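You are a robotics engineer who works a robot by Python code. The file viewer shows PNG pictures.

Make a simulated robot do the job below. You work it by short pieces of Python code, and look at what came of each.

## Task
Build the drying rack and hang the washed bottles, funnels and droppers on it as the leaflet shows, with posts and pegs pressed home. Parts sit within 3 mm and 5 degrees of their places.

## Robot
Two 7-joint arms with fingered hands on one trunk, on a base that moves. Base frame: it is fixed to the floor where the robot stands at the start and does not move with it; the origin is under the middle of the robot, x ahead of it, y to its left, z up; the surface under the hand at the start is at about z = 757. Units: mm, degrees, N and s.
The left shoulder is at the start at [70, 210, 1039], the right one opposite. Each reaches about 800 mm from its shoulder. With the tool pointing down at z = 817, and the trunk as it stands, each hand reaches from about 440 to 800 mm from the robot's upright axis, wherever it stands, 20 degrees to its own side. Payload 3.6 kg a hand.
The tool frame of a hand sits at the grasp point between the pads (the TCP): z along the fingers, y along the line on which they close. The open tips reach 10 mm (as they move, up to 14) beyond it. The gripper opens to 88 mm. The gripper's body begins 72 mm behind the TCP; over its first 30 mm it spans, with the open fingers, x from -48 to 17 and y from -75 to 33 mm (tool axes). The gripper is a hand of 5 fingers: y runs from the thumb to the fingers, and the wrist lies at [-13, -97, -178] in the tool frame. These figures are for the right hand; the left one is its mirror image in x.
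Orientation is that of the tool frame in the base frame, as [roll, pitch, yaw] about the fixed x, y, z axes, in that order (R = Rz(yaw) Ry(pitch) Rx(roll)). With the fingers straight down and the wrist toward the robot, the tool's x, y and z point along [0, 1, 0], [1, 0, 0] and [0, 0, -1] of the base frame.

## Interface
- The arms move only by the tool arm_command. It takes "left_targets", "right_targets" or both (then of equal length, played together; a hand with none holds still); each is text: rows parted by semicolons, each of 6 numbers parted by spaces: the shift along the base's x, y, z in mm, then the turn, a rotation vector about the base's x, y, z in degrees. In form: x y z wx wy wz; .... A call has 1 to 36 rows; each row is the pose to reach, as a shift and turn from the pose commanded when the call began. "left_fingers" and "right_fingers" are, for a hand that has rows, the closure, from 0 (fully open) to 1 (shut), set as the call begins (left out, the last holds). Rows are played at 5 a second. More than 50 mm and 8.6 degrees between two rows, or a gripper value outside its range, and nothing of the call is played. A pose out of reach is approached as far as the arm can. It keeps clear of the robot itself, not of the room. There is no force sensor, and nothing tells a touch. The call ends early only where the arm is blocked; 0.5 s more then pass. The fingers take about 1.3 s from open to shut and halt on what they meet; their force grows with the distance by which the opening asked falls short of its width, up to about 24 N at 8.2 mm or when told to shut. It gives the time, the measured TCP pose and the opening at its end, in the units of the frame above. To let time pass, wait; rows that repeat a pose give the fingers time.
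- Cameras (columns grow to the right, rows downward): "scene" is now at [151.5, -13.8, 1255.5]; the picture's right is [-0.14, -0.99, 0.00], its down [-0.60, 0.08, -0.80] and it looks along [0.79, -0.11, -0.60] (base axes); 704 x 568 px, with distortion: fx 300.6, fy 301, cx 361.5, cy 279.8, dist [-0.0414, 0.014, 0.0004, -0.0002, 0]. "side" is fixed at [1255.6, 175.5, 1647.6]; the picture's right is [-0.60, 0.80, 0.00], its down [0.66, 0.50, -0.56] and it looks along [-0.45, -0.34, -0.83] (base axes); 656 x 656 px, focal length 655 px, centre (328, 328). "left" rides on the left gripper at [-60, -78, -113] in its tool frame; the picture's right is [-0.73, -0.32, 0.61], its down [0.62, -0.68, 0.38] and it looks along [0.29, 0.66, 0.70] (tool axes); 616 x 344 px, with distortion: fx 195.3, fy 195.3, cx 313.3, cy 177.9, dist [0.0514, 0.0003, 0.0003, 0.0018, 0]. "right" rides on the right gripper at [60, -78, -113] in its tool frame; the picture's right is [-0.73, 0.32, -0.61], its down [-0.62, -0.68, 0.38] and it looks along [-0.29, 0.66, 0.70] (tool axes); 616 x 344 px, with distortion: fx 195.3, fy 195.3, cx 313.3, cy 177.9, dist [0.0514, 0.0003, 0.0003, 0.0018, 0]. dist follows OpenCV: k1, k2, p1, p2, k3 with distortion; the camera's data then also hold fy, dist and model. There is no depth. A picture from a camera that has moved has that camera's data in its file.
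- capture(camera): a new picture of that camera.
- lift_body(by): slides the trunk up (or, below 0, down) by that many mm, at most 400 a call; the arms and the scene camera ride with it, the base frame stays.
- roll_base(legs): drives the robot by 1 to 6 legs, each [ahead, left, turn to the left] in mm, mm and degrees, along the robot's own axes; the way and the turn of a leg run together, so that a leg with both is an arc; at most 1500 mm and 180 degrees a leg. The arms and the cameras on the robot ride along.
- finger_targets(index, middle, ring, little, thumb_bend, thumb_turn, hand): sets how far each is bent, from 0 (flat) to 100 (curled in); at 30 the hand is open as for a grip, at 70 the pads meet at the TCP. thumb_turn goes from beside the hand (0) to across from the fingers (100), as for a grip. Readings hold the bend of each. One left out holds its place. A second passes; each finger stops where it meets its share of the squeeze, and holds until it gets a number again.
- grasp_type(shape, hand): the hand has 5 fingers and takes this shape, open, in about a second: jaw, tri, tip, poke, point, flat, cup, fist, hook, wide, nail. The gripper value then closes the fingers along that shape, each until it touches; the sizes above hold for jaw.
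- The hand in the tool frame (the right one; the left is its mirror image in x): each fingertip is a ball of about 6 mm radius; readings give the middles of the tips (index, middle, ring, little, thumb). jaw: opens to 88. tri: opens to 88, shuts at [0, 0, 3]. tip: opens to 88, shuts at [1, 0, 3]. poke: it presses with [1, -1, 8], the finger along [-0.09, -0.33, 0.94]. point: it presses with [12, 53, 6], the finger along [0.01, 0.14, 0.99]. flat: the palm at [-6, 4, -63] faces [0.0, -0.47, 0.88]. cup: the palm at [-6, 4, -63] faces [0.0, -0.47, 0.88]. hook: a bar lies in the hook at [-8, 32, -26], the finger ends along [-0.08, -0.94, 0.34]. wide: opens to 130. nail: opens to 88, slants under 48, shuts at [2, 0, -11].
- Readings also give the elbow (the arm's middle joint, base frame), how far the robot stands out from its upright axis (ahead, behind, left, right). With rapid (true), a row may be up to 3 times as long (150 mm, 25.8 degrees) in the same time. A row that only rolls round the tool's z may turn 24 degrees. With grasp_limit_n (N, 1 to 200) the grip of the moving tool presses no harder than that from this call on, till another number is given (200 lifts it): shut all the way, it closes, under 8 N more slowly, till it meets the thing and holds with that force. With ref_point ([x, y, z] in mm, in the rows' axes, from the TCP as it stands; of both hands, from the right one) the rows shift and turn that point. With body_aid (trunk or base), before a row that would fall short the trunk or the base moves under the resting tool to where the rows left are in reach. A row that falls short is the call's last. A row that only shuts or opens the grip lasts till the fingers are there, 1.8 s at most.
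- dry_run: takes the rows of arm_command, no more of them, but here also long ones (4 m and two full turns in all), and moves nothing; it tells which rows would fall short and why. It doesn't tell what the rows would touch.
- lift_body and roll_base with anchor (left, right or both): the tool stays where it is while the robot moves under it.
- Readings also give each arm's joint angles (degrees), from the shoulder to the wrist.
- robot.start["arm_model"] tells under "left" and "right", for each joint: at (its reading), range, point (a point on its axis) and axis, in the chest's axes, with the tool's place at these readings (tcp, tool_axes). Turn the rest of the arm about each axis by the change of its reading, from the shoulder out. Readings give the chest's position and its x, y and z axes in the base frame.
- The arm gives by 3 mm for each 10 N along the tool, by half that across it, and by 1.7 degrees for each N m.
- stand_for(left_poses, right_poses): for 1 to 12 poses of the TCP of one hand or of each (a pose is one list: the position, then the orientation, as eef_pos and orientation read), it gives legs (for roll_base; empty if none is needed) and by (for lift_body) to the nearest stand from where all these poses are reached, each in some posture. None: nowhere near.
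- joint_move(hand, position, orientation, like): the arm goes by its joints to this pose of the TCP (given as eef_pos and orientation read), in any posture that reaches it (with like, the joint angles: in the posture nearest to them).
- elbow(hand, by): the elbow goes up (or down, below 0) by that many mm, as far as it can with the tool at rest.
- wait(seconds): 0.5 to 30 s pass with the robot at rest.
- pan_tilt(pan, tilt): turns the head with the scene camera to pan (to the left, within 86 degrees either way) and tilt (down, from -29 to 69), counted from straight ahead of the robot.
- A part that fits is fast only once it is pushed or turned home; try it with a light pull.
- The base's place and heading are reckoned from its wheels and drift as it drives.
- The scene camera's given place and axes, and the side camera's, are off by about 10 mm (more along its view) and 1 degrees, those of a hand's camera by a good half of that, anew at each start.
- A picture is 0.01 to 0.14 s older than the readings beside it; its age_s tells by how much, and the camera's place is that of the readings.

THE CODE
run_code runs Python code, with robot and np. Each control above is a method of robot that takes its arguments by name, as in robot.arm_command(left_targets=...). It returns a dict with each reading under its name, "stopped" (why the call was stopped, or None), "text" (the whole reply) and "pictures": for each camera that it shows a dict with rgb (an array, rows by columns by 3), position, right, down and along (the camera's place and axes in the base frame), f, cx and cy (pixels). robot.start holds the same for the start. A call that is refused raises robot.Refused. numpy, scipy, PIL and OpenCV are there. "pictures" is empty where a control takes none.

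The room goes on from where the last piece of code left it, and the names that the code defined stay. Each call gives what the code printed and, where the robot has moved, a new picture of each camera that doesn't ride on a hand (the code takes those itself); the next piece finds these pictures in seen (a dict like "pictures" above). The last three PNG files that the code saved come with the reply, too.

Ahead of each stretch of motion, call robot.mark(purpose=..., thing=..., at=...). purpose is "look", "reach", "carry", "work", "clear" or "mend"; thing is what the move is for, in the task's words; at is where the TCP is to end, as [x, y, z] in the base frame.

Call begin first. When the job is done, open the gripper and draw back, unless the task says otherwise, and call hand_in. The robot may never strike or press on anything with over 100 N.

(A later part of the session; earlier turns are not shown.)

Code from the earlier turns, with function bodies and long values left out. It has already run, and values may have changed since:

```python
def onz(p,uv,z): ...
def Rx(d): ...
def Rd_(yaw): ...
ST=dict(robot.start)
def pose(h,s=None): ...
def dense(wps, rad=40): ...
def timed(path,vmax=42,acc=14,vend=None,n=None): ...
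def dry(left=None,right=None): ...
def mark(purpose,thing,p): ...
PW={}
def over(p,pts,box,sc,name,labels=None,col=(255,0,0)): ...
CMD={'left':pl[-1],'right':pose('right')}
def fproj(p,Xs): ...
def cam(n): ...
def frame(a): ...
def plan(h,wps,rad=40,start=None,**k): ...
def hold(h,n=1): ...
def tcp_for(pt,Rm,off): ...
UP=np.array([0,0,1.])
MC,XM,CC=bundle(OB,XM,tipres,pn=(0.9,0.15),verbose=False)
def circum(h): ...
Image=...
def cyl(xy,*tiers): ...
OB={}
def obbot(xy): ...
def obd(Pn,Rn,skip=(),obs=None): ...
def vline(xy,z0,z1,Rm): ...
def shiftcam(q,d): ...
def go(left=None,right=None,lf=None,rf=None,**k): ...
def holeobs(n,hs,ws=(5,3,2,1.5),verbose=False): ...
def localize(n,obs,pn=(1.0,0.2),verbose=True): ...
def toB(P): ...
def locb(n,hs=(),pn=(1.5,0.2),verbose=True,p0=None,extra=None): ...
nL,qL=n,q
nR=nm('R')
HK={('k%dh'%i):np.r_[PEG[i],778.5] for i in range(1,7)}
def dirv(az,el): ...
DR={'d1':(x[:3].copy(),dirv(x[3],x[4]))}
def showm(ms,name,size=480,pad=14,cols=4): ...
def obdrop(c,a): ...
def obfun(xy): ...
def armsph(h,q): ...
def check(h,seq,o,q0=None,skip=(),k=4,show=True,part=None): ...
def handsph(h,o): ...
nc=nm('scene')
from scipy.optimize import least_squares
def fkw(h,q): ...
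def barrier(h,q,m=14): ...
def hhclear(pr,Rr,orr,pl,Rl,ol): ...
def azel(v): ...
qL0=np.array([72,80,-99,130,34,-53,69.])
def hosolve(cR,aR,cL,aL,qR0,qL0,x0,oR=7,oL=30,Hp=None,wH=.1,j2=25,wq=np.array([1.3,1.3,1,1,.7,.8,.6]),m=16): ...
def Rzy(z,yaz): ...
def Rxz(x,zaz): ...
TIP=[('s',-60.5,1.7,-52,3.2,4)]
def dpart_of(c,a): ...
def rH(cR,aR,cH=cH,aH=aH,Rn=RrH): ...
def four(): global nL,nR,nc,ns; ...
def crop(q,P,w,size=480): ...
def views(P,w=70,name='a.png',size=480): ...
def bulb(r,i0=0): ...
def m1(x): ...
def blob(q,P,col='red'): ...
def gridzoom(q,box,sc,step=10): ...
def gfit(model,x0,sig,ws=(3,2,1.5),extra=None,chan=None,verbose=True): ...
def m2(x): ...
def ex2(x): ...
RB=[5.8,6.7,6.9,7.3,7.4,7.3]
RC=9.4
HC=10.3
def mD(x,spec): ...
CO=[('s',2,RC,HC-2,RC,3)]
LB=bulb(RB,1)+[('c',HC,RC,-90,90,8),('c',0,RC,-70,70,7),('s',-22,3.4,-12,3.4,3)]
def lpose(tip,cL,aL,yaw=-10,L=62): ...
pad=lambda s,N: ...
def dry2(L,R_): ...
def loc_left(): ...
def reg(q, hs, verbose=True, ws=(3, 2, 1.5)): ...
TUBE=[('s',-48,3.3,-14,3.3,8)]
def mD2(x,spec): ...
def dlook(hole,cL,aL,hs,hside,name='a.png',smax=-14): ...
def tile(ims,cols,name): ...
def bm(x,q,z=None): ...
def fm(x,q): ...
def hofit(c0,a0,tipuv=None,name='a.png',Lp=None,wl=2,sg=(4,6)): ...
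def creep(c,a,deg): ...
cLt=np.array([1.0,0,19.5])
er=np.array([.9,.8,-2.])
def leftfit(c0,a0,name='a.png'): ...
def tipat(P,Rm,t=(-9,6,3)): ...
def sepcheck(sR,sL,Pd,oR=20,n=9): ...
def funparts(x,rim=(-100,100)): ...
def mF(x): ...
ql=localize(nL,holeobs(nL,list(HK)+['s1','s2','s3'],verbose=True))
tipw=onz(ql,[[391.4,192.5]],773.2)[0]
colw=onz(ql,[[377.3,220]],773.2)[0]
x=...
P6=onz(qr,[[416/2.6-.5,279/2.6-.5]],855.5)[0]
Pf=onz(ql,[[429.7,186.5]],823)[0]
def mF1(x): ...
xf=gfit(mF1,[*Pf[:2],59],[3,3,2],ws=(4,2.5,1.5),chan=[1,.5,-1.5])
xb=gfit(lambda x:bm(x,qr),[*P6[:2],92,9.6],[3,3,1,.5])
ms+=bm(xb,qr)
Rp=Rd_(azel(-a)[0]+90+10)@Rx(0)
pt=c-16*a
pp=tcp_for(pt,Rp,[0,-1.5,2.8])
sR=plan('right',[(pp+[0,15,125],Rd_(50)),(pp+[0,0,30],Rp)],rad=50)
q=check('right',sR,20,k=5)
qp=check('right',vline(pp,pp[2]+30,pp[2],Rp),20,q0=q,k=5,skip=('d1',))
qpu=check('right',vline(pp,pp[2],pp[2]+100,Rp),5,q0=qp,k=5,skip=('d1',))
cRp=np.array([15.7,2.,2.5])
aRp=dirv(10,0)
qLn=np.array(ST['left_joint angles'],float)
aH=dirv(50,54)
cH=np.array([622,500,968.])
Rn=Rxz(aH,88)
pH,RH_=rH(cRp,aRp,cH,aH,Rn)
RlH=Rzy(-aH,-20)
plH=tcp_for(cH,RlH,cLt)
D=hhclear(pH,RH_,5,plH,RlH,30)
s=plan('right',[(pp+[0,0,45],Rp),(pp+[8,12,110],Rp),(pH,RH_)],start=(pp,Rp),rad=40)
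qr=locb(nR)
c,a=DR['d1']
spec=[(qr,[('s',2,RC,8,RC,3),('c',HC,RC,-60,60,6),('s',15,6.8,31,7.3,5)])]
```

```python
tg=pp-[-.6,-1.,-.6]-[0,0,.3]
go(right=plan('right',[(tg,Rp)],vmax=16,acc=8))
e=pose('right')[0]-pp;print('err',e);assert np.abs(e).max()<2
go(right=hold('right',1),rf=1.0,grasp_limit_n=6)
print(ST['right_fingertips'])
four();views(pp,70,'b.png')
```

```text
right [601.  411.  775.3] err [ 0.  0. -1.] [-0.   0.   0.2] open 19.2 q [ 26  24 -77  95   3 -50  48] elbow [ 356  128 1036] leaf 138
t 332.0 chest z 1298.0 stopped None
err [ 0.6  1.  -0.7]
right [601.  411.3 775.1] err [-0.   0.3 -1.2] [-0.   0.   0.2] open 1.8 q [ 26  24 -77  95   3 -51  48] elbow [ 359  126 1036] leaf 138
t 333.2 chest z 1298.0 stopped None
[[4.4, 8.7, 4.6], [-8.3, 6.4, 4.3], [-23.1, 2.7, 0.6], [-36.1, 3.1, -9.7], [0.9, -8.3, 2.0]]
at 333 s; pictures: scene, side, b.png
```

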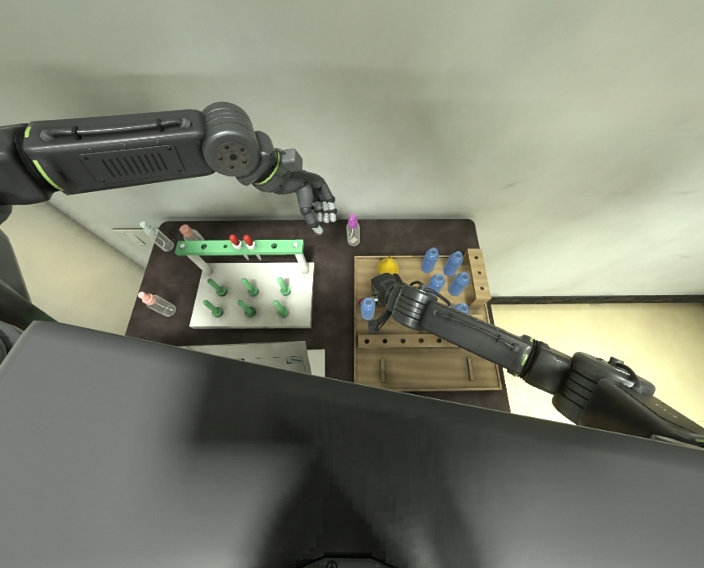

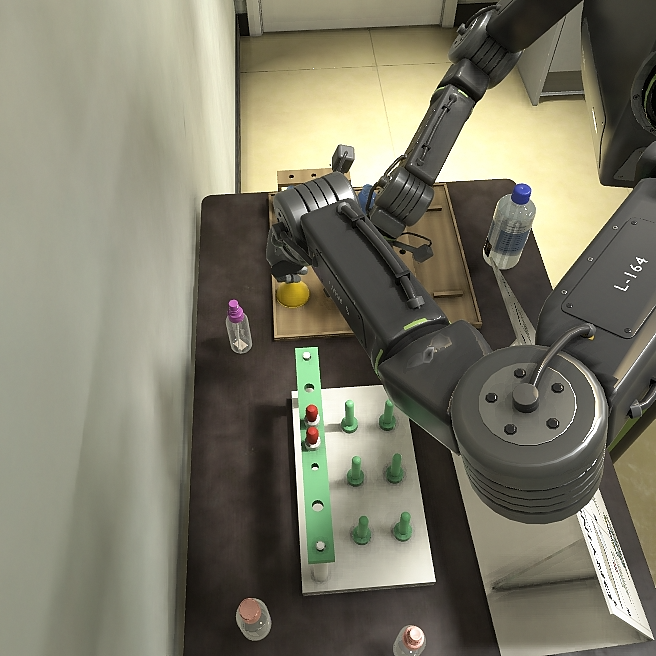

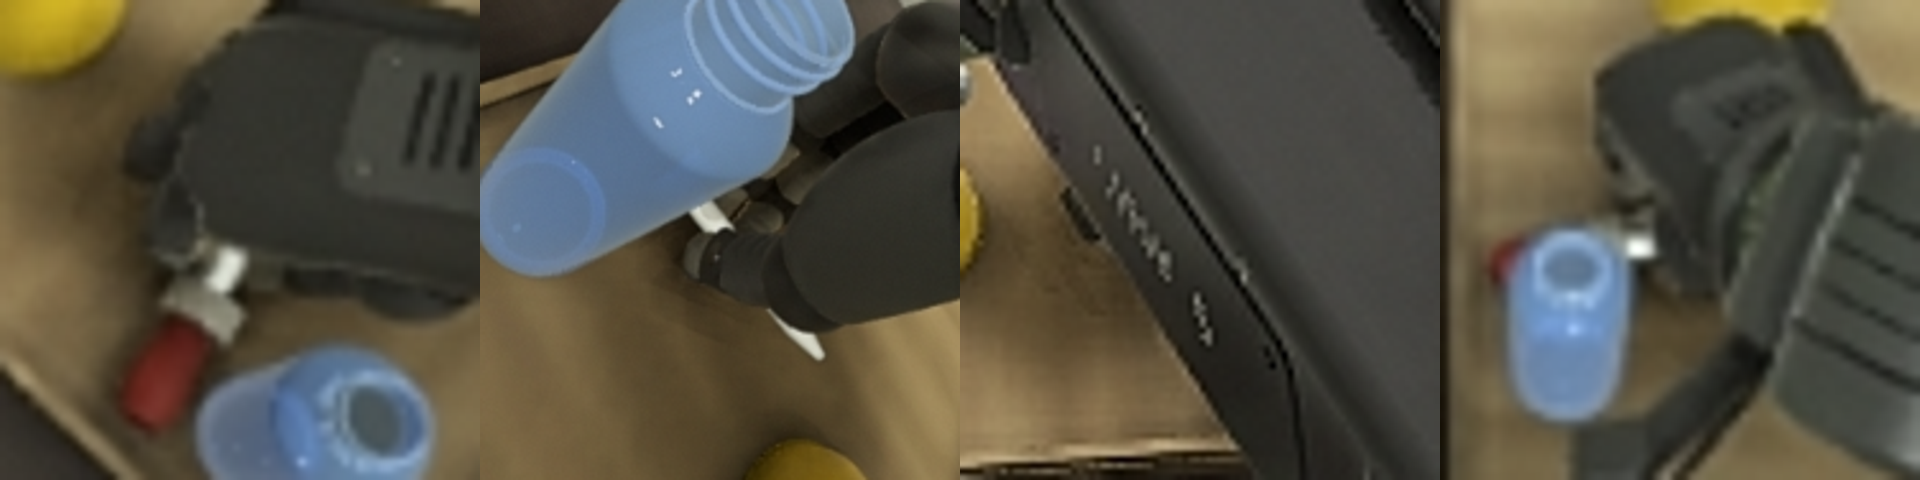

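```python
OB.pop('d1',None);p0,R0=CMD['right']
full=plan('right',[(p0+[9,0,22],R0),(p0+[16,8,110],R0),(pH,RH_)],rad=[12,40]);check('right',full[1:],5,k=4,part=dpart_of(cRp,aRp))
sl=timed(dense([CMD['left'],(plH+aH*45-er,RlH)]),n=10);sl=hold('left',len(full)-3-len(sl))+sl
check('left',sl,30);print('hh',min(hhclear(a[0],a[1],5,b[0],b[1],30).min() for a,b in zip(full[3:],sl)))
mark('carry','dropper',pH)
go(right=full[:3]);T=np.array(ST['right_fingertips']);print(T.tolist())
assert T[0,1]-T[4,1]>14.5
go(left=sl,right=full[3:])
four();print(ST['right_fingertips']);views(cH-aH*10,70,'b.png')
```

```text
right n 14 fails [] step 6 part-b6:15 b6:17 f2:30 part-f1:44 | q [ 11  22 -51 113  23 -42  80] J6 -65.0 -42.0 elbow [ 302.  144. 1015.]
left n 12 fails [] step 2 P1:96 rail:98 D1:138 arm-wall:143 | q [ 71  68 -92 126  68 -41  68] J6 -51.0 -41.0 elbow [ 505.  908. 1251.]
hh 52.46437680860048
right [612.1 416.7 838.7] err [-1.2  2.  -0.7] [-0.   0.   0.2] open 0.6 q [ 30  25 -75 104   9 -60  46] elbow [ 376  116 1047] leaf 129
t 334.4 chest z 1298.0 stopped None
[[4.4, 8.7, 4.6], [-8.8, 4.9, 4.1], [-23.1, 1.6, 0.2], [-34.7, 2.3, -10.1], [1.4, -7.9, 3.4]]
left [ 646.   528.9 1021.2] err [ 0.7  1.5 -1.5] [ 0.  -0.  -0.1] open 29.6 q [ 71  68 -92 126  68 -41  68] elbow [ 502  911 1249] leaf 162
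right [617.9 489.4 956. ] err [ 1.2 -1.2 -0.2] [ 0.2  0.  -0.1] open 2.1 q [ 11  22 -51 114  22 -42  80] elbow [ 300  143 1014] leaf 147
t 337.3 chest z 1296.0 stopped None
[[5.1, 6.9, 3.6], [-10.3, 5.2, 2.6], [-24.0, 1.5, 0.0], [-34.7, 2.3, -10.1], [-0.5, -7.8, 2.3]]
at 337 s; pictures: scene, side, b.png
```

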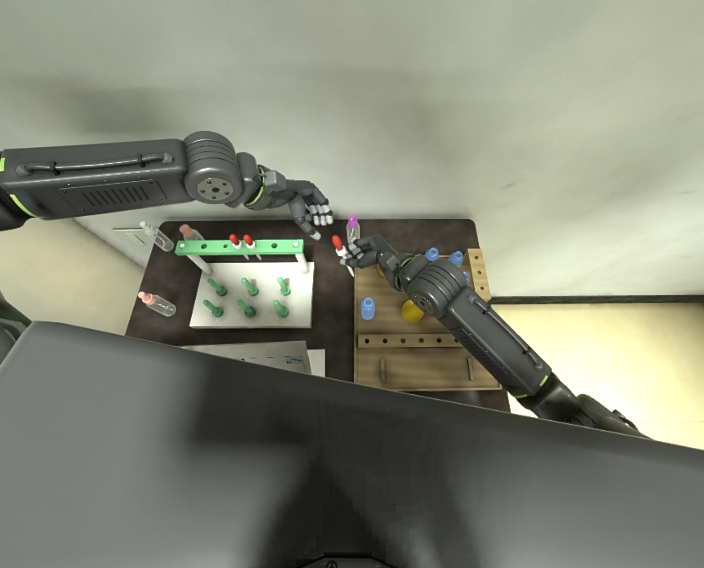

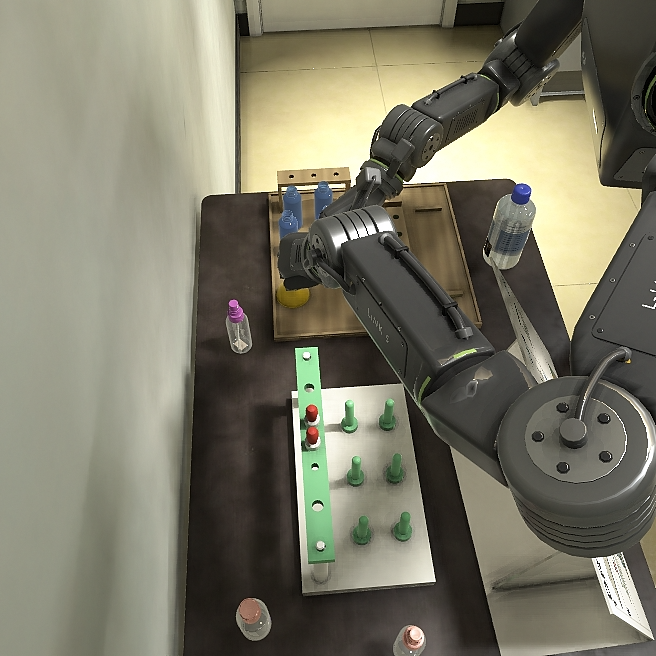

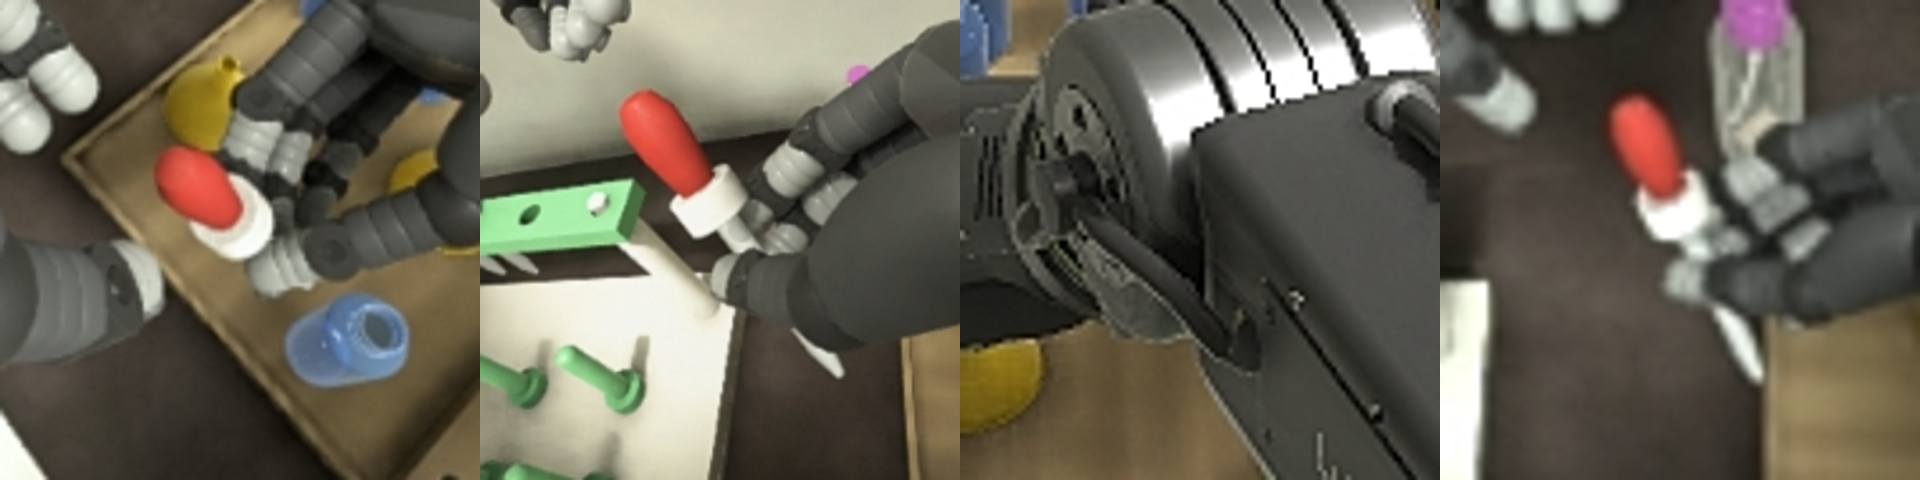

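```python
def hofit2(c0,a0,name='a.png',Lp=None,sg=(4,6)):
    qL_,qR_,qc_=cam(nL),cam(nR),cam(nc);spec=[(qL_,Lp or LB),(qR_,bulb(RB,0)+CO+TIP+[('c',0,RC,-70,70,7)]),(qc_,bulb(RB,0)+TIP)];Pb=c0+a0*26;bl,br,bc=[blob(q,Pb)[0] for q in(qL_,qR_,qc_)];tp,tR=PW[nR]['tool']
    def ex(x):
        a=dirv(x[3],x[4]);qq=shiftcam(qR_,x[7:9]);return np.concatenate([(fproj(qq,x[:3]+26*a)[0]-br)/1.5,(fproj(qL_,x[:3]+26.5*a)[0]-bl)/2,(fproj(shiftcam(qc_,x[9:11]),x[:3]+26*a)[0]-bc)/1.,(tR.T@(x[:3]-15*a-tp)-[0,0,2])/[3,1.5,3]])
    x=gfit(lambda x:mD(x,spec),np.r_[c0,azel(a0),0,0,0,0,0,0],[sg[0]]*3+[sg[1]]*2+[.01,.01,1.2,1.2,2,2],extra=ex,ws=(4,2.5,1.5,1.5))
    showm(mD(x,spec),name,600);c,a=x[:3],dirv(x[3],x[4])
    print('in right',tR.T@(c-tp),azel(tR.T@a));tp,tR=PW[nL]['tool'];print('in left',tR.T@(c-tp),tR.T@a,'grip pt',tR.T@(c+16.5*a-tp))
    return c,a
tp,tR=PW[nR]['tool']
cD,aD=hofit2(tp+tR@cRp,tR@aRp,Lp=[('c',HC,RC,-120,120,10),('c',0,RC,-70,70,7),('s',23,7.3,31,7.3,3)])
```

```text
fit [622.71 494.95 967.97  42.99  62.17  -0.    -0.    -1.41   0.24   0.67   0.26] +- [0.13 0.3  0.83 0.25 0.41] med 0.33 inl 0.75 ex [-0.8 -1.3  0.4  0.3  0.1  0.3 -0.3 -0.1 -0.2]
in right [13.9  2.  -0.9] [ 8. -9.]
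in left [-3.4  2.9 67.2] [-0.2 -0.  -1. ] grip pt [-5.9  2.7 50.9]
at 337 s; pictures: a.png
```

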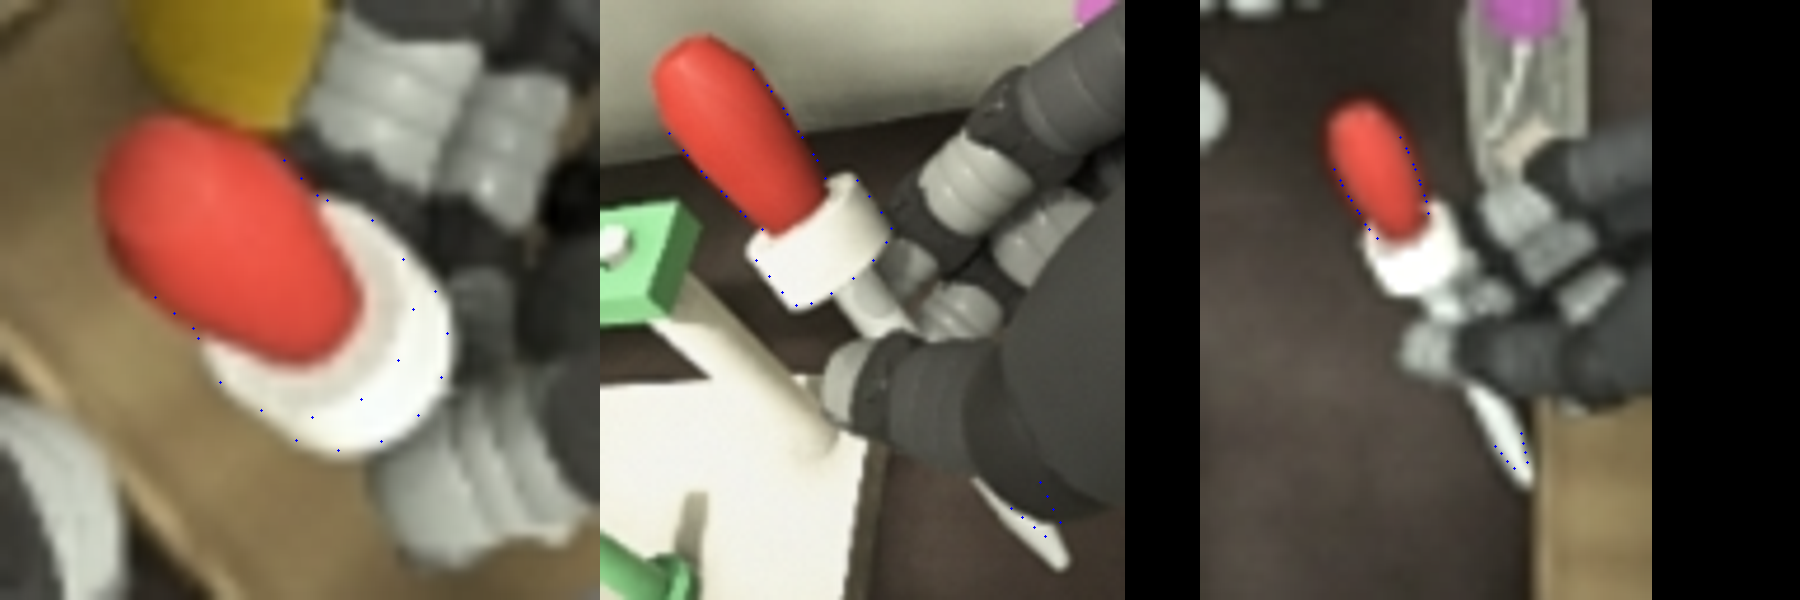

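```python
def findtip(q,c,a,thr=150):
    u=fproj(q,[c-62*a,c-45*a]);d=u[0]-u[1];d/=np.linalg.norm(d);im=q['rgb'].astype(float);m=(im.min(2)>thr)&(im.max(2)-im.min(2)<40)
    yy,xx=np.nonzero(m);P=np.c_[xx,yy];k=np.linalg.norm(P-u[0],axis=1)<13;P=P[k];t=P@d;sel=t>t.max()-1.5;return P[sel].mean(0)+d*.5
tR_uv=findtip(cam(nR),cD,aD,130);tC_uv=findtip(cam(nc),cD,aD);print(tR_uv,tC_uv,fproj(cam(nR),cD-62*aD),fproj(cam(nc),cD-62*aD))
def hofit2(c0,a0,name='a.png',Lp=None,sg=(4,6),tipuv=None):
    qL_,qR_,qc_=cam(nL),cam(nR),cam(nc);spec=[(qL_,Lp or LB),(qR_,bulb(RB,0)+CO+[('c',0,RC,-70,70,7),('c',HC,RC,-70,70,7)]),(qc_,bulb(RB,0)+TIP)];Pb=c0+a0*26;bl,br,bc=[blob(q,Pb)[0] for q in(qL_,qR_,qc_)];tp,tR=PW[nR]['tool']
    def ex(x):
        a=dirv(x[3],x[4]);qq=shiftcam(qR_,x[7:9]);return np.concatenate([(fproj(qq,x[:3]+26*a)[0]-br)/1.5,(fproj(qL_,x[:3]+26.5*a)[0]-bl)/2,(fproj(shiftcam(qc_,x[9:11]),x[:3]+26*a)[0]-bc)/1.,(tR.T@(x[:3]-15*a-tp)-[0,0,2])/[3,1.5,3],(fproj(qq,x[:3]-62*a)[0]-tipuv)/.6])
    x=gfit(lambda x:mD(x,spec),np.r_[c0,azel(a0),0,0,0,0,0,0],[sg[0]]*3+[sg[1]]*2+[.01,.01,1.2,1.2,2,2],extra=ex,ws=(3,2,1.5,1.5))
    showm(mD(x,spec),name,600);c,a=x[:3],dirv(x[3],x[4])
    print('in right',tR.T@(c-tp),azel(tR.T@a));tp,tR=PW[nL]['tool'];print('in left',tR.T@(c-tp),tR.T@a,'grip pt',tR.T@(c+16.5*a-tp))
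    return c,a
cD,aD=hofit2(cD,aD,Lp=[('c',HC,RC,-120,120,10),('c',0,RC,-70,70,7),('s',23,7.3,31,7.3,3)],tipuv=tR_uv)
```

```text
[349.  264.7] [352.7 274.9] [[346.2 258.8]] [[352.8 274.5]]
fit [622.26 495.06 969.35  39.54  57.86   0.    -0.    -2.04  -0.95   0.89   1.  ] +- [0.11 0.29 0.76 0.32 0.38] med 0.25 inl 0.88 ex [-0.6 -1.3 -0.4 -0.1 -0.4 -0.8  0.2 -1.3 -0.6 -0.2  0.6]
in right [15.   1.3 -1.5] [12. -6.]
in left [-4.1  2.1 66.2] [-0.1  0.1 -1. ] grip pt [-5.9  3.  49.8]
at 337 s; pictures: a.png
```

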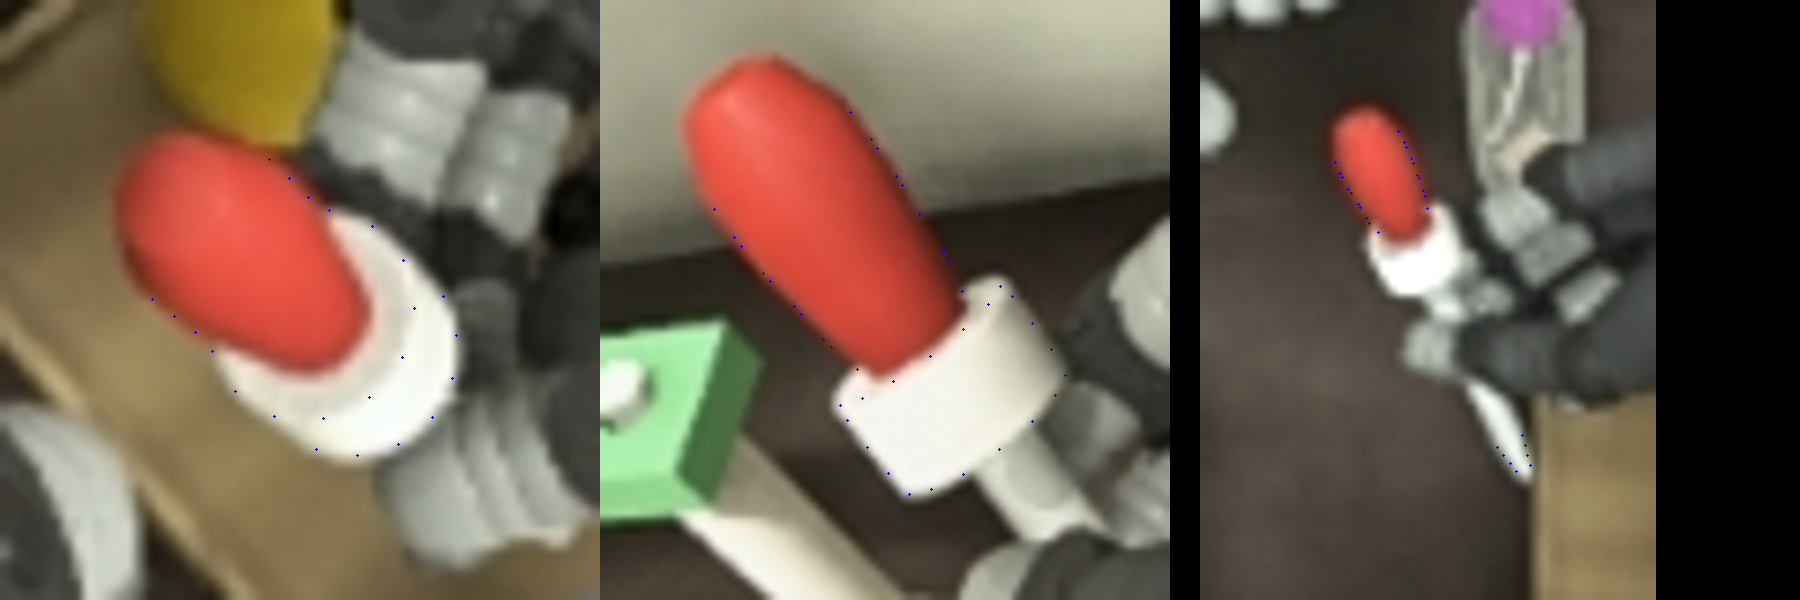

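```python
Rl=Rzy(-aD,-22);pl=tcp_for(cD,Rl,cLt)
print('hh',hhclear(*pose('right'),5,pl,Rl,28).min(),hhclear(*pose('right'),20,pl,Rl,5).min())
s=plan('left',[(pl+aD*30-er,Rl),(pl-er,Rl)],rad=15,vmax=25,acc=10);check('left',s,30)
mark('reach','dropper',pl)
go(left=s)
four();cD,aD=hofit2(cD,aD,tipuv=findtip(cam(nR),cD,aD,130));views(cD,50,'b.png')
```

```text
hh 4.829112224631849 11.513948398430848
left n 5 fails [] step 4 rail:84 P1:88 D1:140 spray:140 | q [ 69  59 -94 125  60 -47  73] J6 -48.0 -42.0 elbow [ 536.  878. 1230.]
left [628.7 500.1 986.6] err [-0.4  0.1 -1.7] [0.2 0.  0.1] open 29.6 q [ 68  60 -94 125  60 -48  74] elbow [ 534  878 1232] leaf 155
t 338.9 chest z 1296.0 stopped None
fit [621.12 495.71 968.7   39.05  57.63   0.    -0.    -2.25  -0.06   0.02   2.45] +- [0.11 0.14 0.71 0.29 0.39] med 0.27 inl 0.79 ex [-0.5 -1.  -0.6 -0.4 -0.5 -1.8  0.  -1.7 -0.3 -0.5  0.6]
in right [14.7  0.8 -0.7] [13. -6.]
in left [ 2.5  0.  19.8] [ 0.  0. -1.] grip pt [2.6 0.1 3.3]
at 339 s; pictures: scene, side, a.png, b.png
```

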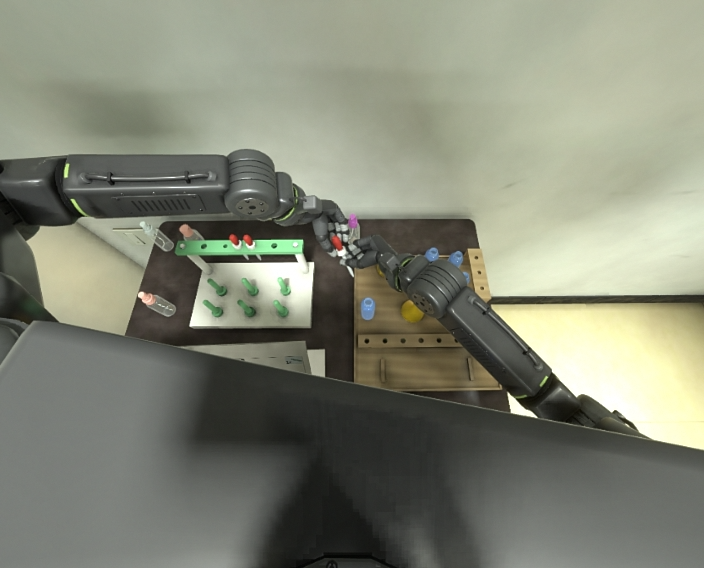

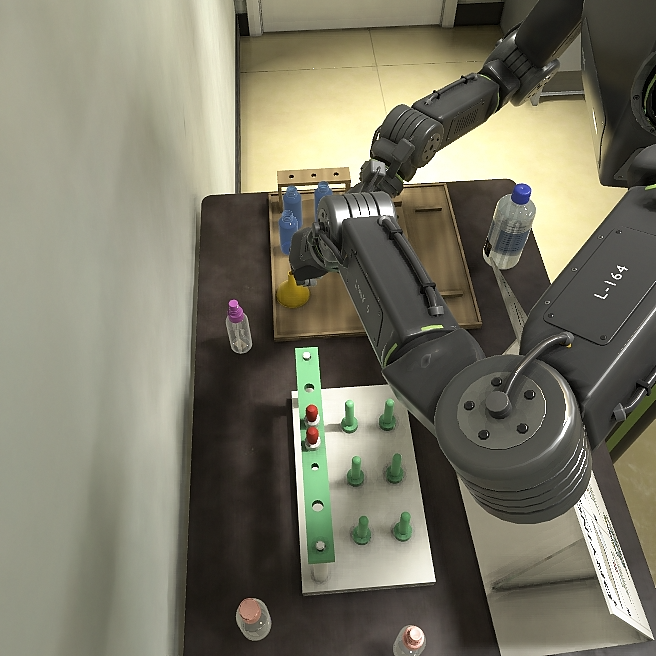

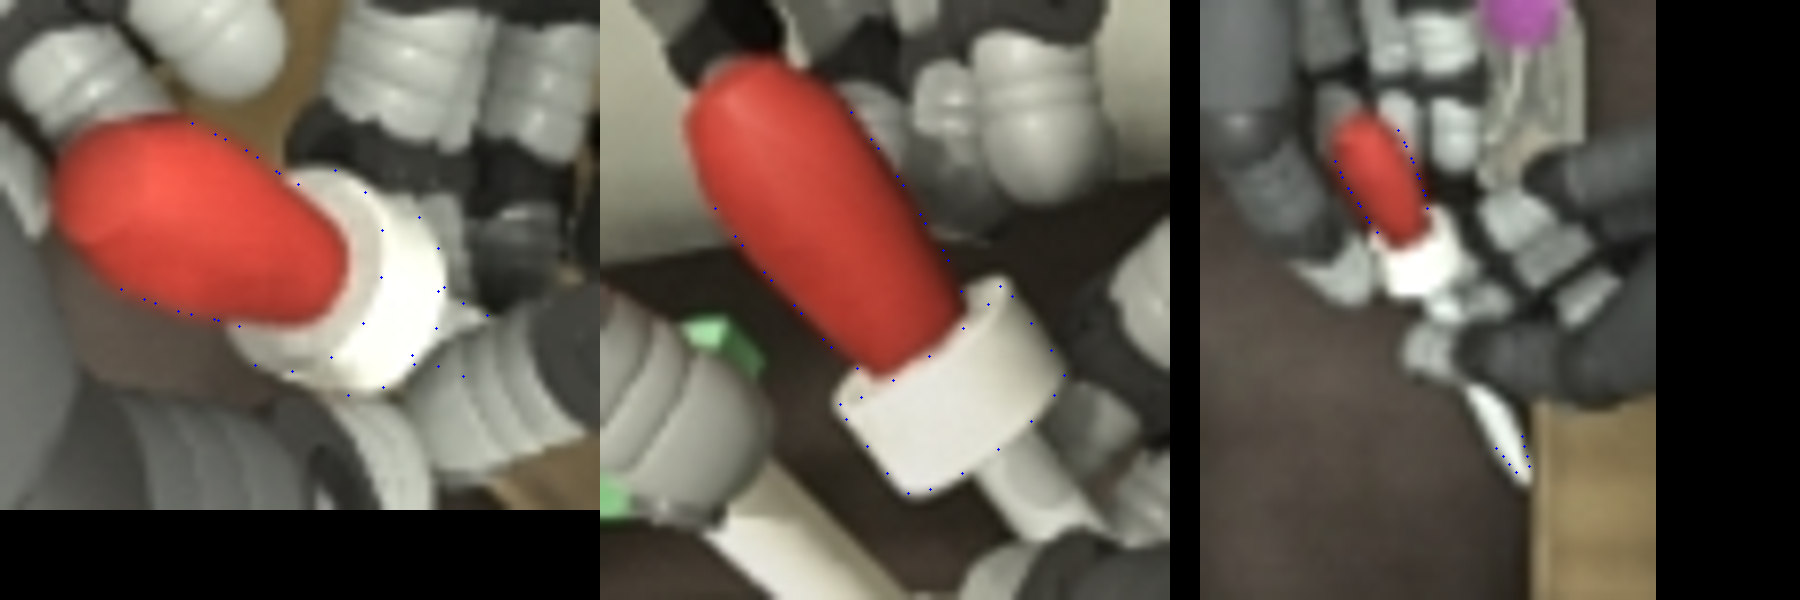

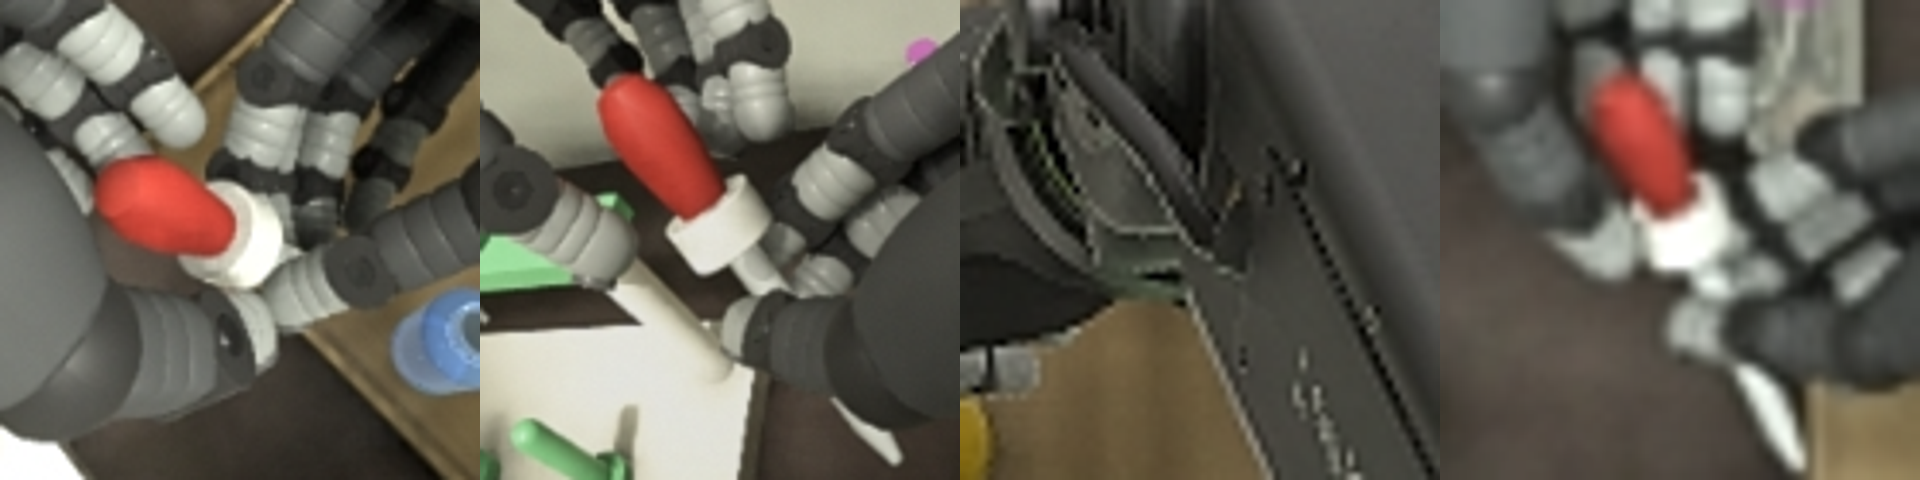

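```python
go(left=hold('left',1),lf=1.0,grasp_limit_n=6)
cc,rr=circum('left');print(ST['left_fingertips'],cc,rr)
assert 9.8<rr<12 and np.linalg.norm(cc-[.5,0])<2.8
mark('clear','dropper',CMD['right'][0])
go(right=hold('right',1),rf=0.74)
cL,aL=leftfit(cD,aD)
```

```text
left [628.4 500.  986.8] err [-0.8  0.  -1.5] [ 0.2  0.  -0. ] open 4.1 q [ 68  60 -94 125  59 -48  74] elbow [ 534  878 1232] leaf 155
t 340.5 chest z 1296.0 stopped None
[[-6.0, 9.4, 4.0], [8.9, 9.0, 3.3], [23.9, 2.3, 0.2], [34.9, 4.3, -9.8], [0.1, -10.1, 2.6]] [1.2 1. ] 11.114648547467693
right [617.3 489.4 956.1] err [ 0.6 -1.1 -0.1] [ 0.2  0.  -0.1] open 20.9 q [ 11  22 -51 114  22 -42  80] elbow [ 300  143 1012] leaf 147
t 341.8 chest z 1296.0 stopped None
fit [621.71 497.21 967.96  38.91  62.25   0.    -0.    -0.05  -1.02  -0.07   0.03] +- [0.15 0.19 0.87 0.61 0.39] med 0.16 inl 0.86 ex [ 0.7 -0.2  0. ]
in left [ 4.4  0.5 19.5] [-0.1 -0.  -1. ] tip [ 8.4  2.9 81.3]
at 342 s; pictures: scene, side, a.png
```

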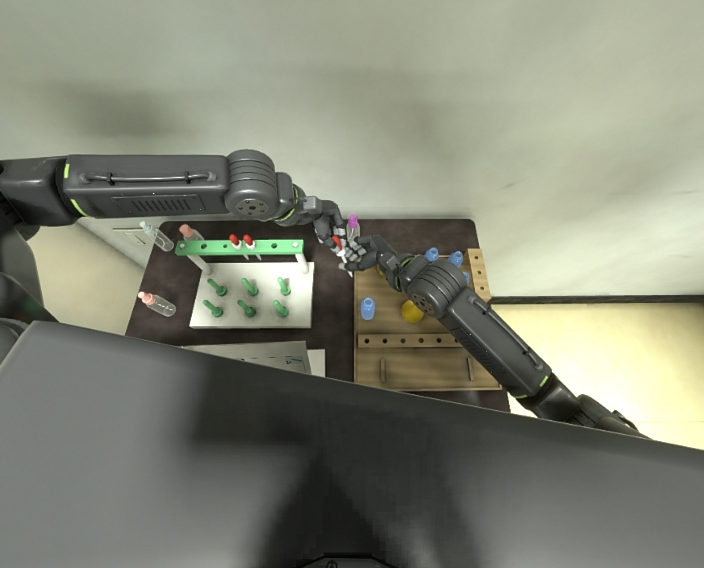

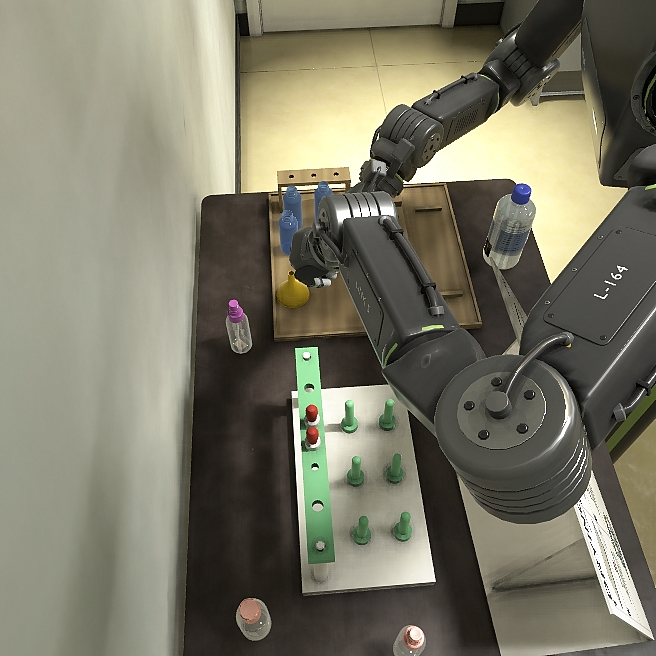

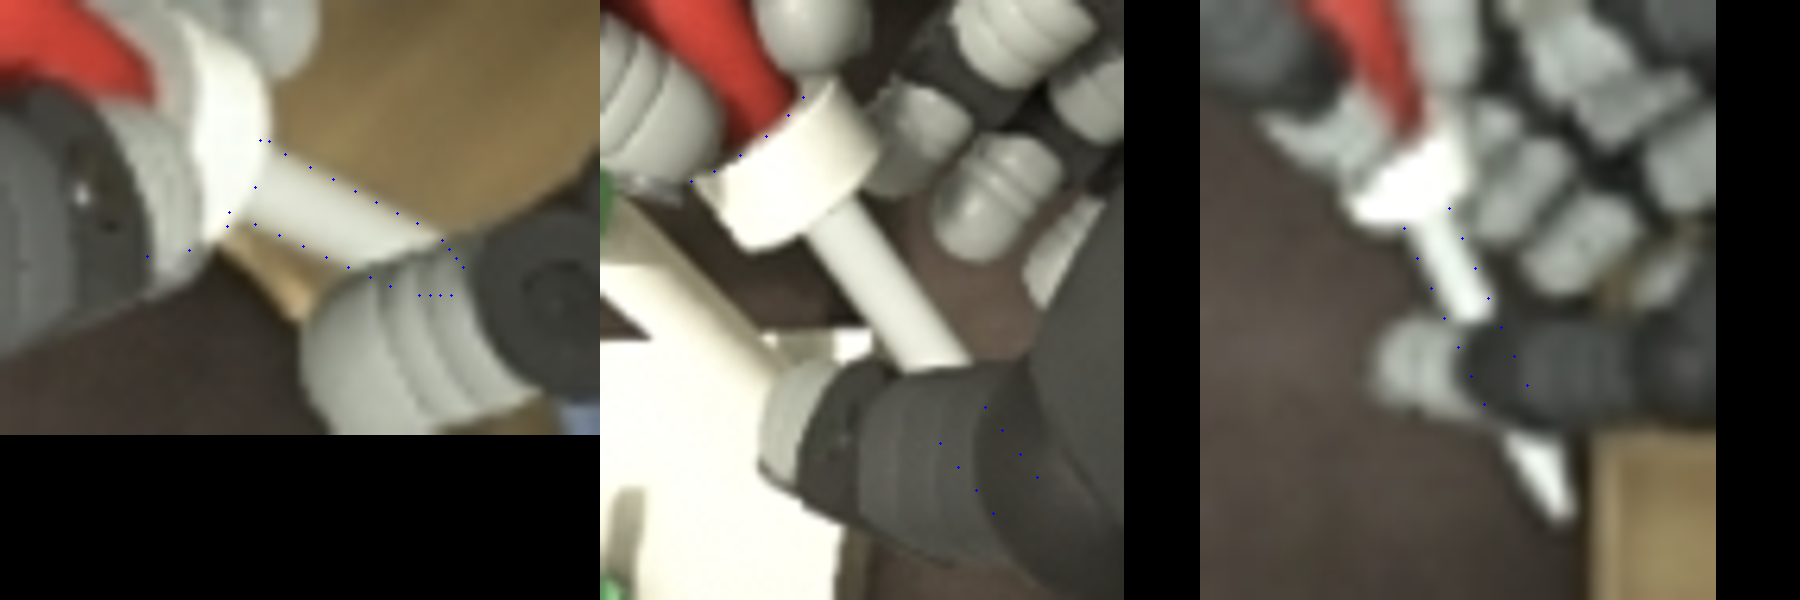

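```python
cL=np.array([2.3,.3,19.5]);aL=np.array([-.025,0,-1.]);aL/=np.linalg.norm(aL)
def fpick(f,yaw,h=41.5):
    Rm=Rd_(yaw);return tcp_for(np.r_[XM[f][:2],763.7+h],Rm,[-1.8,-.3,3]),Rm
p0,R0=CMD['right'];QP={}
for f in('f1','f2'):
  for yaw in(20,35,50):
    pp,Rp=fpick(f,yaw);s=plan('right',[(p0-R0[:,2]*38,R0),(pp+[0,20,130],Rp),(pp+[0,0,40],Rp),(pp,Rp)],rad=30);print(f,yaw,end=' ');QP[f,yaw]=check('right',s,26,skip=(f,),k=3)
qF=check('left',plan('left',[(np.r_[XM['F1'][:2],1010],Rd_(-20)),(np.r_[XM['F1'][:2],944],Rd_(-20))]),57,k=4)
check('left',plan('left',[(np.r_[XM['F2'][:2],1010],Rd_(-20)),(np.r_[XM['F2'][:2],944],Rd_(-20))]),57,k=4)
for Hp in([640,520,980],[650,520,1030]):
    r_=hosolve(np.array([-2,-.3,44.5]),np.array([0,0,-1.]),np.array([4.7,0,0]),np.array([0,0,1.]),QP['f1',35],qF,np.r_[[15,30,-50,114,20,-42,90],[30,70,-60,120,40,-40,110]],oL=70,Hp=np.array(Hp),j2=20)
```

```text
f1 20 right n 16 fails [] step 7 b4:6 holder:43 b5:52 | q [ 22  39 -73 110   5 -52  49] J6 -72.0 -43.0 elbow [ 318.   61. 1063.]
f1 35 right n 17 fails [] step 7 b4:16 holder:44 b5:53 | q [ 27  42 -76 108  18 -42  31] J6 -62.0 -42.0 elbow [ 330.   48. 1080.]
f1 50 right n 18 fails [] step 6 b4:24 holder:47 b1:49 | q [ 34  43 -82 105  36 -35  10] J6 -53.0 -35.0 elbow [ 351.   38. 1098.]
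f2 20 right n 16 fails [] step 6 spray:58 b5:59 b6:59 | q [ 37  20 -75  84  17 -49  43] J6 -68.0 -43.0 elbow [ 415.  137. 1064.]
f2 35 right n 17 fails [] step 6 spray:58 b5:60 b4:66 | q [ 41  22 -79  82  33 -40  23] J6 -59.0 -40.0 elbow [ 427.  125. 1079.]
f2 50 right n 18 fails [] step 6 b5:55 spray:59 b4:65 | q [ 47  23 -84  77  54 -34  -2] J6 -51.0 -34.0 elbow [ 443.  120. 1097.]
left n 9 fails [] step 8 rail:30 D1:35 P1:40 D2:58 | q [  64   75 -100  128   24  -48   70] J6 -54.0 -48.0 elbow [ 469.  931. 1245.]
left n 12 fails [] step 7 rail:30 D1:39 D2:44 P2:44 | q [  68   95 -105  116   48  -23   37] J6 -48.0 -23.0 elbow [ 377.  968. 1289.]
8.2 [  21   32  -63  104   59   -9   87   57   71 -100  120   68   -7  129] R [637. 475. 981.] z [87.  4.] y [ -2. -26.] axis [-93.  -4.] L y [  3. -58.] z [-93.  -4.] hh 34 elb [ 332.   94. 1045.] [ 479.  920. 1222.]
7.6 [ 20  30 -59 107  55  -5  85  61  74 -95 126  63 -13 131] R [ 647.  476. 1027.] z [85.  7.] y [ -3. -16.] axis [-95.  -7.] L y [  4. -50.] z [-95.  -7.] hh 34 elb [ 330.   99. 1041.] [ 471.  929. 1240.]
at 342 s; pictures: none, as the robot has not moved
```

```python
def hosolve(cR,aR,cL,aL,qR0,qL0,x0,oR=7,oL=30,Hp=None,wH=.1,j2=20,wq=np.array([1.3,1.3,1,1,.7,.8,.6]),m=16,j6=24):
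    def res(x):
        qR,qL=x[:7],x[7:];pr,Rr,Pr=fkw('right',qR);pl,Rl,Pl=fkw('left',qL)
        r=[(pr+Rr@cR-pl-Rl@cL)*1.0,(Rr@aR-Rl@aL)*200,(qR-qR0)*wq*0.05,(qL-qL0)*wq*0.05,barrier('right',qR,m)*.7,barrier('left',qL,m)*.7,[max(0,j2-qR[1])*.4,max(0,j6+qR[5])*.5,max(0,j6+qL[5])*.5]]
        if Hp is not None: r.append((pr+Rr@cR-Hp)*wH)
        for h,p,Rm,q in(('right',pr,Rr,qR),('left',pl,Rl,qL)):
            S=handsph(h,10);T=armsph(h,q);d=obd(np.r_[p+S[:,:3]@Rm.T,T[:,:3]],np.r_[S[:,3],T[:,3]])[0][0];r.append([max(0,40-d)*.5])
        return np.concatenate(r)
    so=least_squares(res,x0,diff_step=1e-3,max_nfev=30);x=so.x
    pr,Rr,Pr=fkw('right',x[:7]);pl,Rl,Pl=fkw('left',x[7:])
    print('%.1f'%so.cost,x.round().astype(int),'R',pr.round(),'z',azel(Rr[:,2]),'y',azel(Rr[:,1]),'axis',azel(Rr@aR),'L y',azel(Rl[:,1]),'z',azel(Rl[:,2]),'hh %.0f'%hhclear(pr,Rr,oR,pl,Rl,oL).min(),'elb',Pr[3].round(),Pl[3].round())
    return so.cost,x,(pr,Rr),(pl,Rl)
OB['D3']=cyl(XM['D3'],(3.5,845,907),(9.5,907,918),(7.5,918,949))
cRf=np.array([-2,-.3,44.5]);cLf=np.array([4.7,0,0]);ZT=np.array([0,0,1.])
def funpart(c,a): return np.array([np.r_[c+a*s,r] for s,r in((22,16),(36,8),(46,6),(54,6))]+[np.r_[c+a*3+24*(np.cos(t)*frame(a)[0]+np.sin(t)*frame(a)[1]),5] for t in np.linspace(0,6.28,16,endpoint=False)])
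for Hp in([640,520,1000],[610,500,1040]):
    r_=hosolve(cRf,-ZT,cLf,ZT,QP['f1',35],qF,r_[1],oL=70,Hp=np.array(Hp))
    pp,Rp=fpick('f1',35);s=plan('right',[(pp+[0,0,95],Rp),r_[2]],start=(pp,Rp),rad=40);check('right',s,8,q0=QP['f1',35],skip=('f1',),part=funpart(cRf,-ZT))
    hov=(np.r_[XM['F1'][:2],990],Rd_(-20));s=plan('left',[hov],start=r_[3]);check('left',s,57,q0=r_[1][7:],part=funpart(cLf,ZT))
```

```text
8.6 [ 19  29 -55 105  75 -24  98  60  72 -93 125  67 -24 130] R [636. 477. 992.] z [83. 14.] y [ 11. -51.] axis [-97. -14.] L y [ 14. -56.] z [-97. -14.] hh 36 elb [ 327.  104. 1037.] [ 480.  922. 1232.]
right n 23 fails [] step 7 b4:14 part-b4:28 part-holder:32 part-b6:45 | q [ 14  27 -50 105  74 -29  95] J6 -55.0 -29.0 elbow [ 313.  119. 1026.]
left n 17 fails [] step 6 part-rail:22 part-P1:24 part-D1:25 P1:40 | q [  73   79 -100  133   33  -52   65] J6 -52.0 -24.0 elbow [ 460.  939. 1264.]
9.3 [ 18  37 -53 119  51 -24 100  61  73 -92 128  90 -24 133] R [ 614.  456. 1038.] z [88.  2.] y [ -1. -29.] axis [-92.  -2.] L y [  8. -79.] z [-92.  -2.] hh 33 elb [ 311.   72. 1054.] [ 478.  925. 1237.]
right n 20 fails [] step 7 b4:14 part-b4:28 part-holder:32 part-b6:54 | q [ 11  32 -46 119  55 -30  91] J6 -54.0 -30.0 elbow [ 293.   94. 1035.]
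left n 20 fails [] step 5 part-rail:22 part-D1:25 part-P1:31 D1:50 | q [ 70  79 -97 133  34 -52  64] J6 -53.0 -25.0 elbow [ 459.  939. 1262.]
at 342 s; pictures: none, as the robot has not moved
```

```python
OB.pop('D3')
pp,Rp=fpick('f1',40);p0,R0=CMD['right']
sR=plan('right',[(p0-R0[:,2]*40,R0),(pp+[10,35,125],Rp),(pp+[0,0,40],Rp)],rad=[20,50]);check('right',sR,24,k=3)
ph,Rh_=lpose(XM['D3']+[0,0,10],cL,aL);ph=ph-[.3,1.,-2]
pl0,Rl0=CMD['left']
sL=hold('left',3)+plan('left',[(pl0+[6,32,28],Rl0),(ph+[-32,-60,50],Rh_),(ph+[-8,3,38],Rh_),(ph,Rh_)],rad=35)
q=check('left',sL,12,part=dpart_of(cL,aL));check('left',vline(ph,ph[2],ph[2]-73,Rh_),28,q0=q)
sepcheck(sR,sL,dpart_of(cL,aL));dry2(sL,sR)
mark('carry','dropper',ph)
go(left=sL,right=sR,rf=0.72)
c2,a2,cL,aL=dlook('D3',cL,aL,['D3','F2'],None)
views(XM['D3']+[0,0,25],60,'b.png')
```

```text
right n 17 fails [] step 5 f1:18 b4:22 b1:62 | q [ 32  45 -77 114  26 -45  26] J6 -59.0 -43.0 elbow [ 340.   31. 1101.]
left n 14 fails [] step 7 part-rail:13 part-D2:17 part-D1:29 D2:45 | q [ 71  96 -98 130  42 -42  57] J6 -57.0 -42.0 elbow [ 379.  967. 1292.]
left n 8 fails [] step 3 rail:11 D2:11 D1:36 P2:63 | q [  65   88 -105  122   23  -35   73] J6 -42.0 -35.0 elbow [ 411.  959. 1273.]
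3/10 12/14 26/26 38/41 55/68 88/108 133/149 180/190 227/229 
DRY: every row is in reach
left [673.8 753.9 999.6] err [ 1.4 -0.4 -1.5] [-0.   0.1 -0.2] open 4.2 q [ 66  96 -93 130  41 -41  58] elbow [ 380  966 1295] leaf 150
right [570.8 331.8 848.5] err [ 0.2 -2.1  0.3] [ 0.1 -0.2  0.1] open 23.3 q [ 32  46 -77 115  26 -45  26] elbow [ 336   31 1102] leaf 220
t 345.6 chest z 1296.0 stopped None
fit [674.21 756.72 980.2   -1.63  -0.61] +- [0.22 0.18 0.4  0.28 0.25] med 0.28 inl 0.69 ex [ 3.5 -0.8 -1.6]
tip-hole [ 2.6  0.4 10.7] collar-hole [ 0.9 -0.3 72.7] tilt [-1.6 -0.6] in left [ 3.   0.4 18.4] [ 5.5  2.1 80.3] cam-read [-0.3  0.4 -0.9]
at 346 s; pictures: scene, side, a.png, b.png
```

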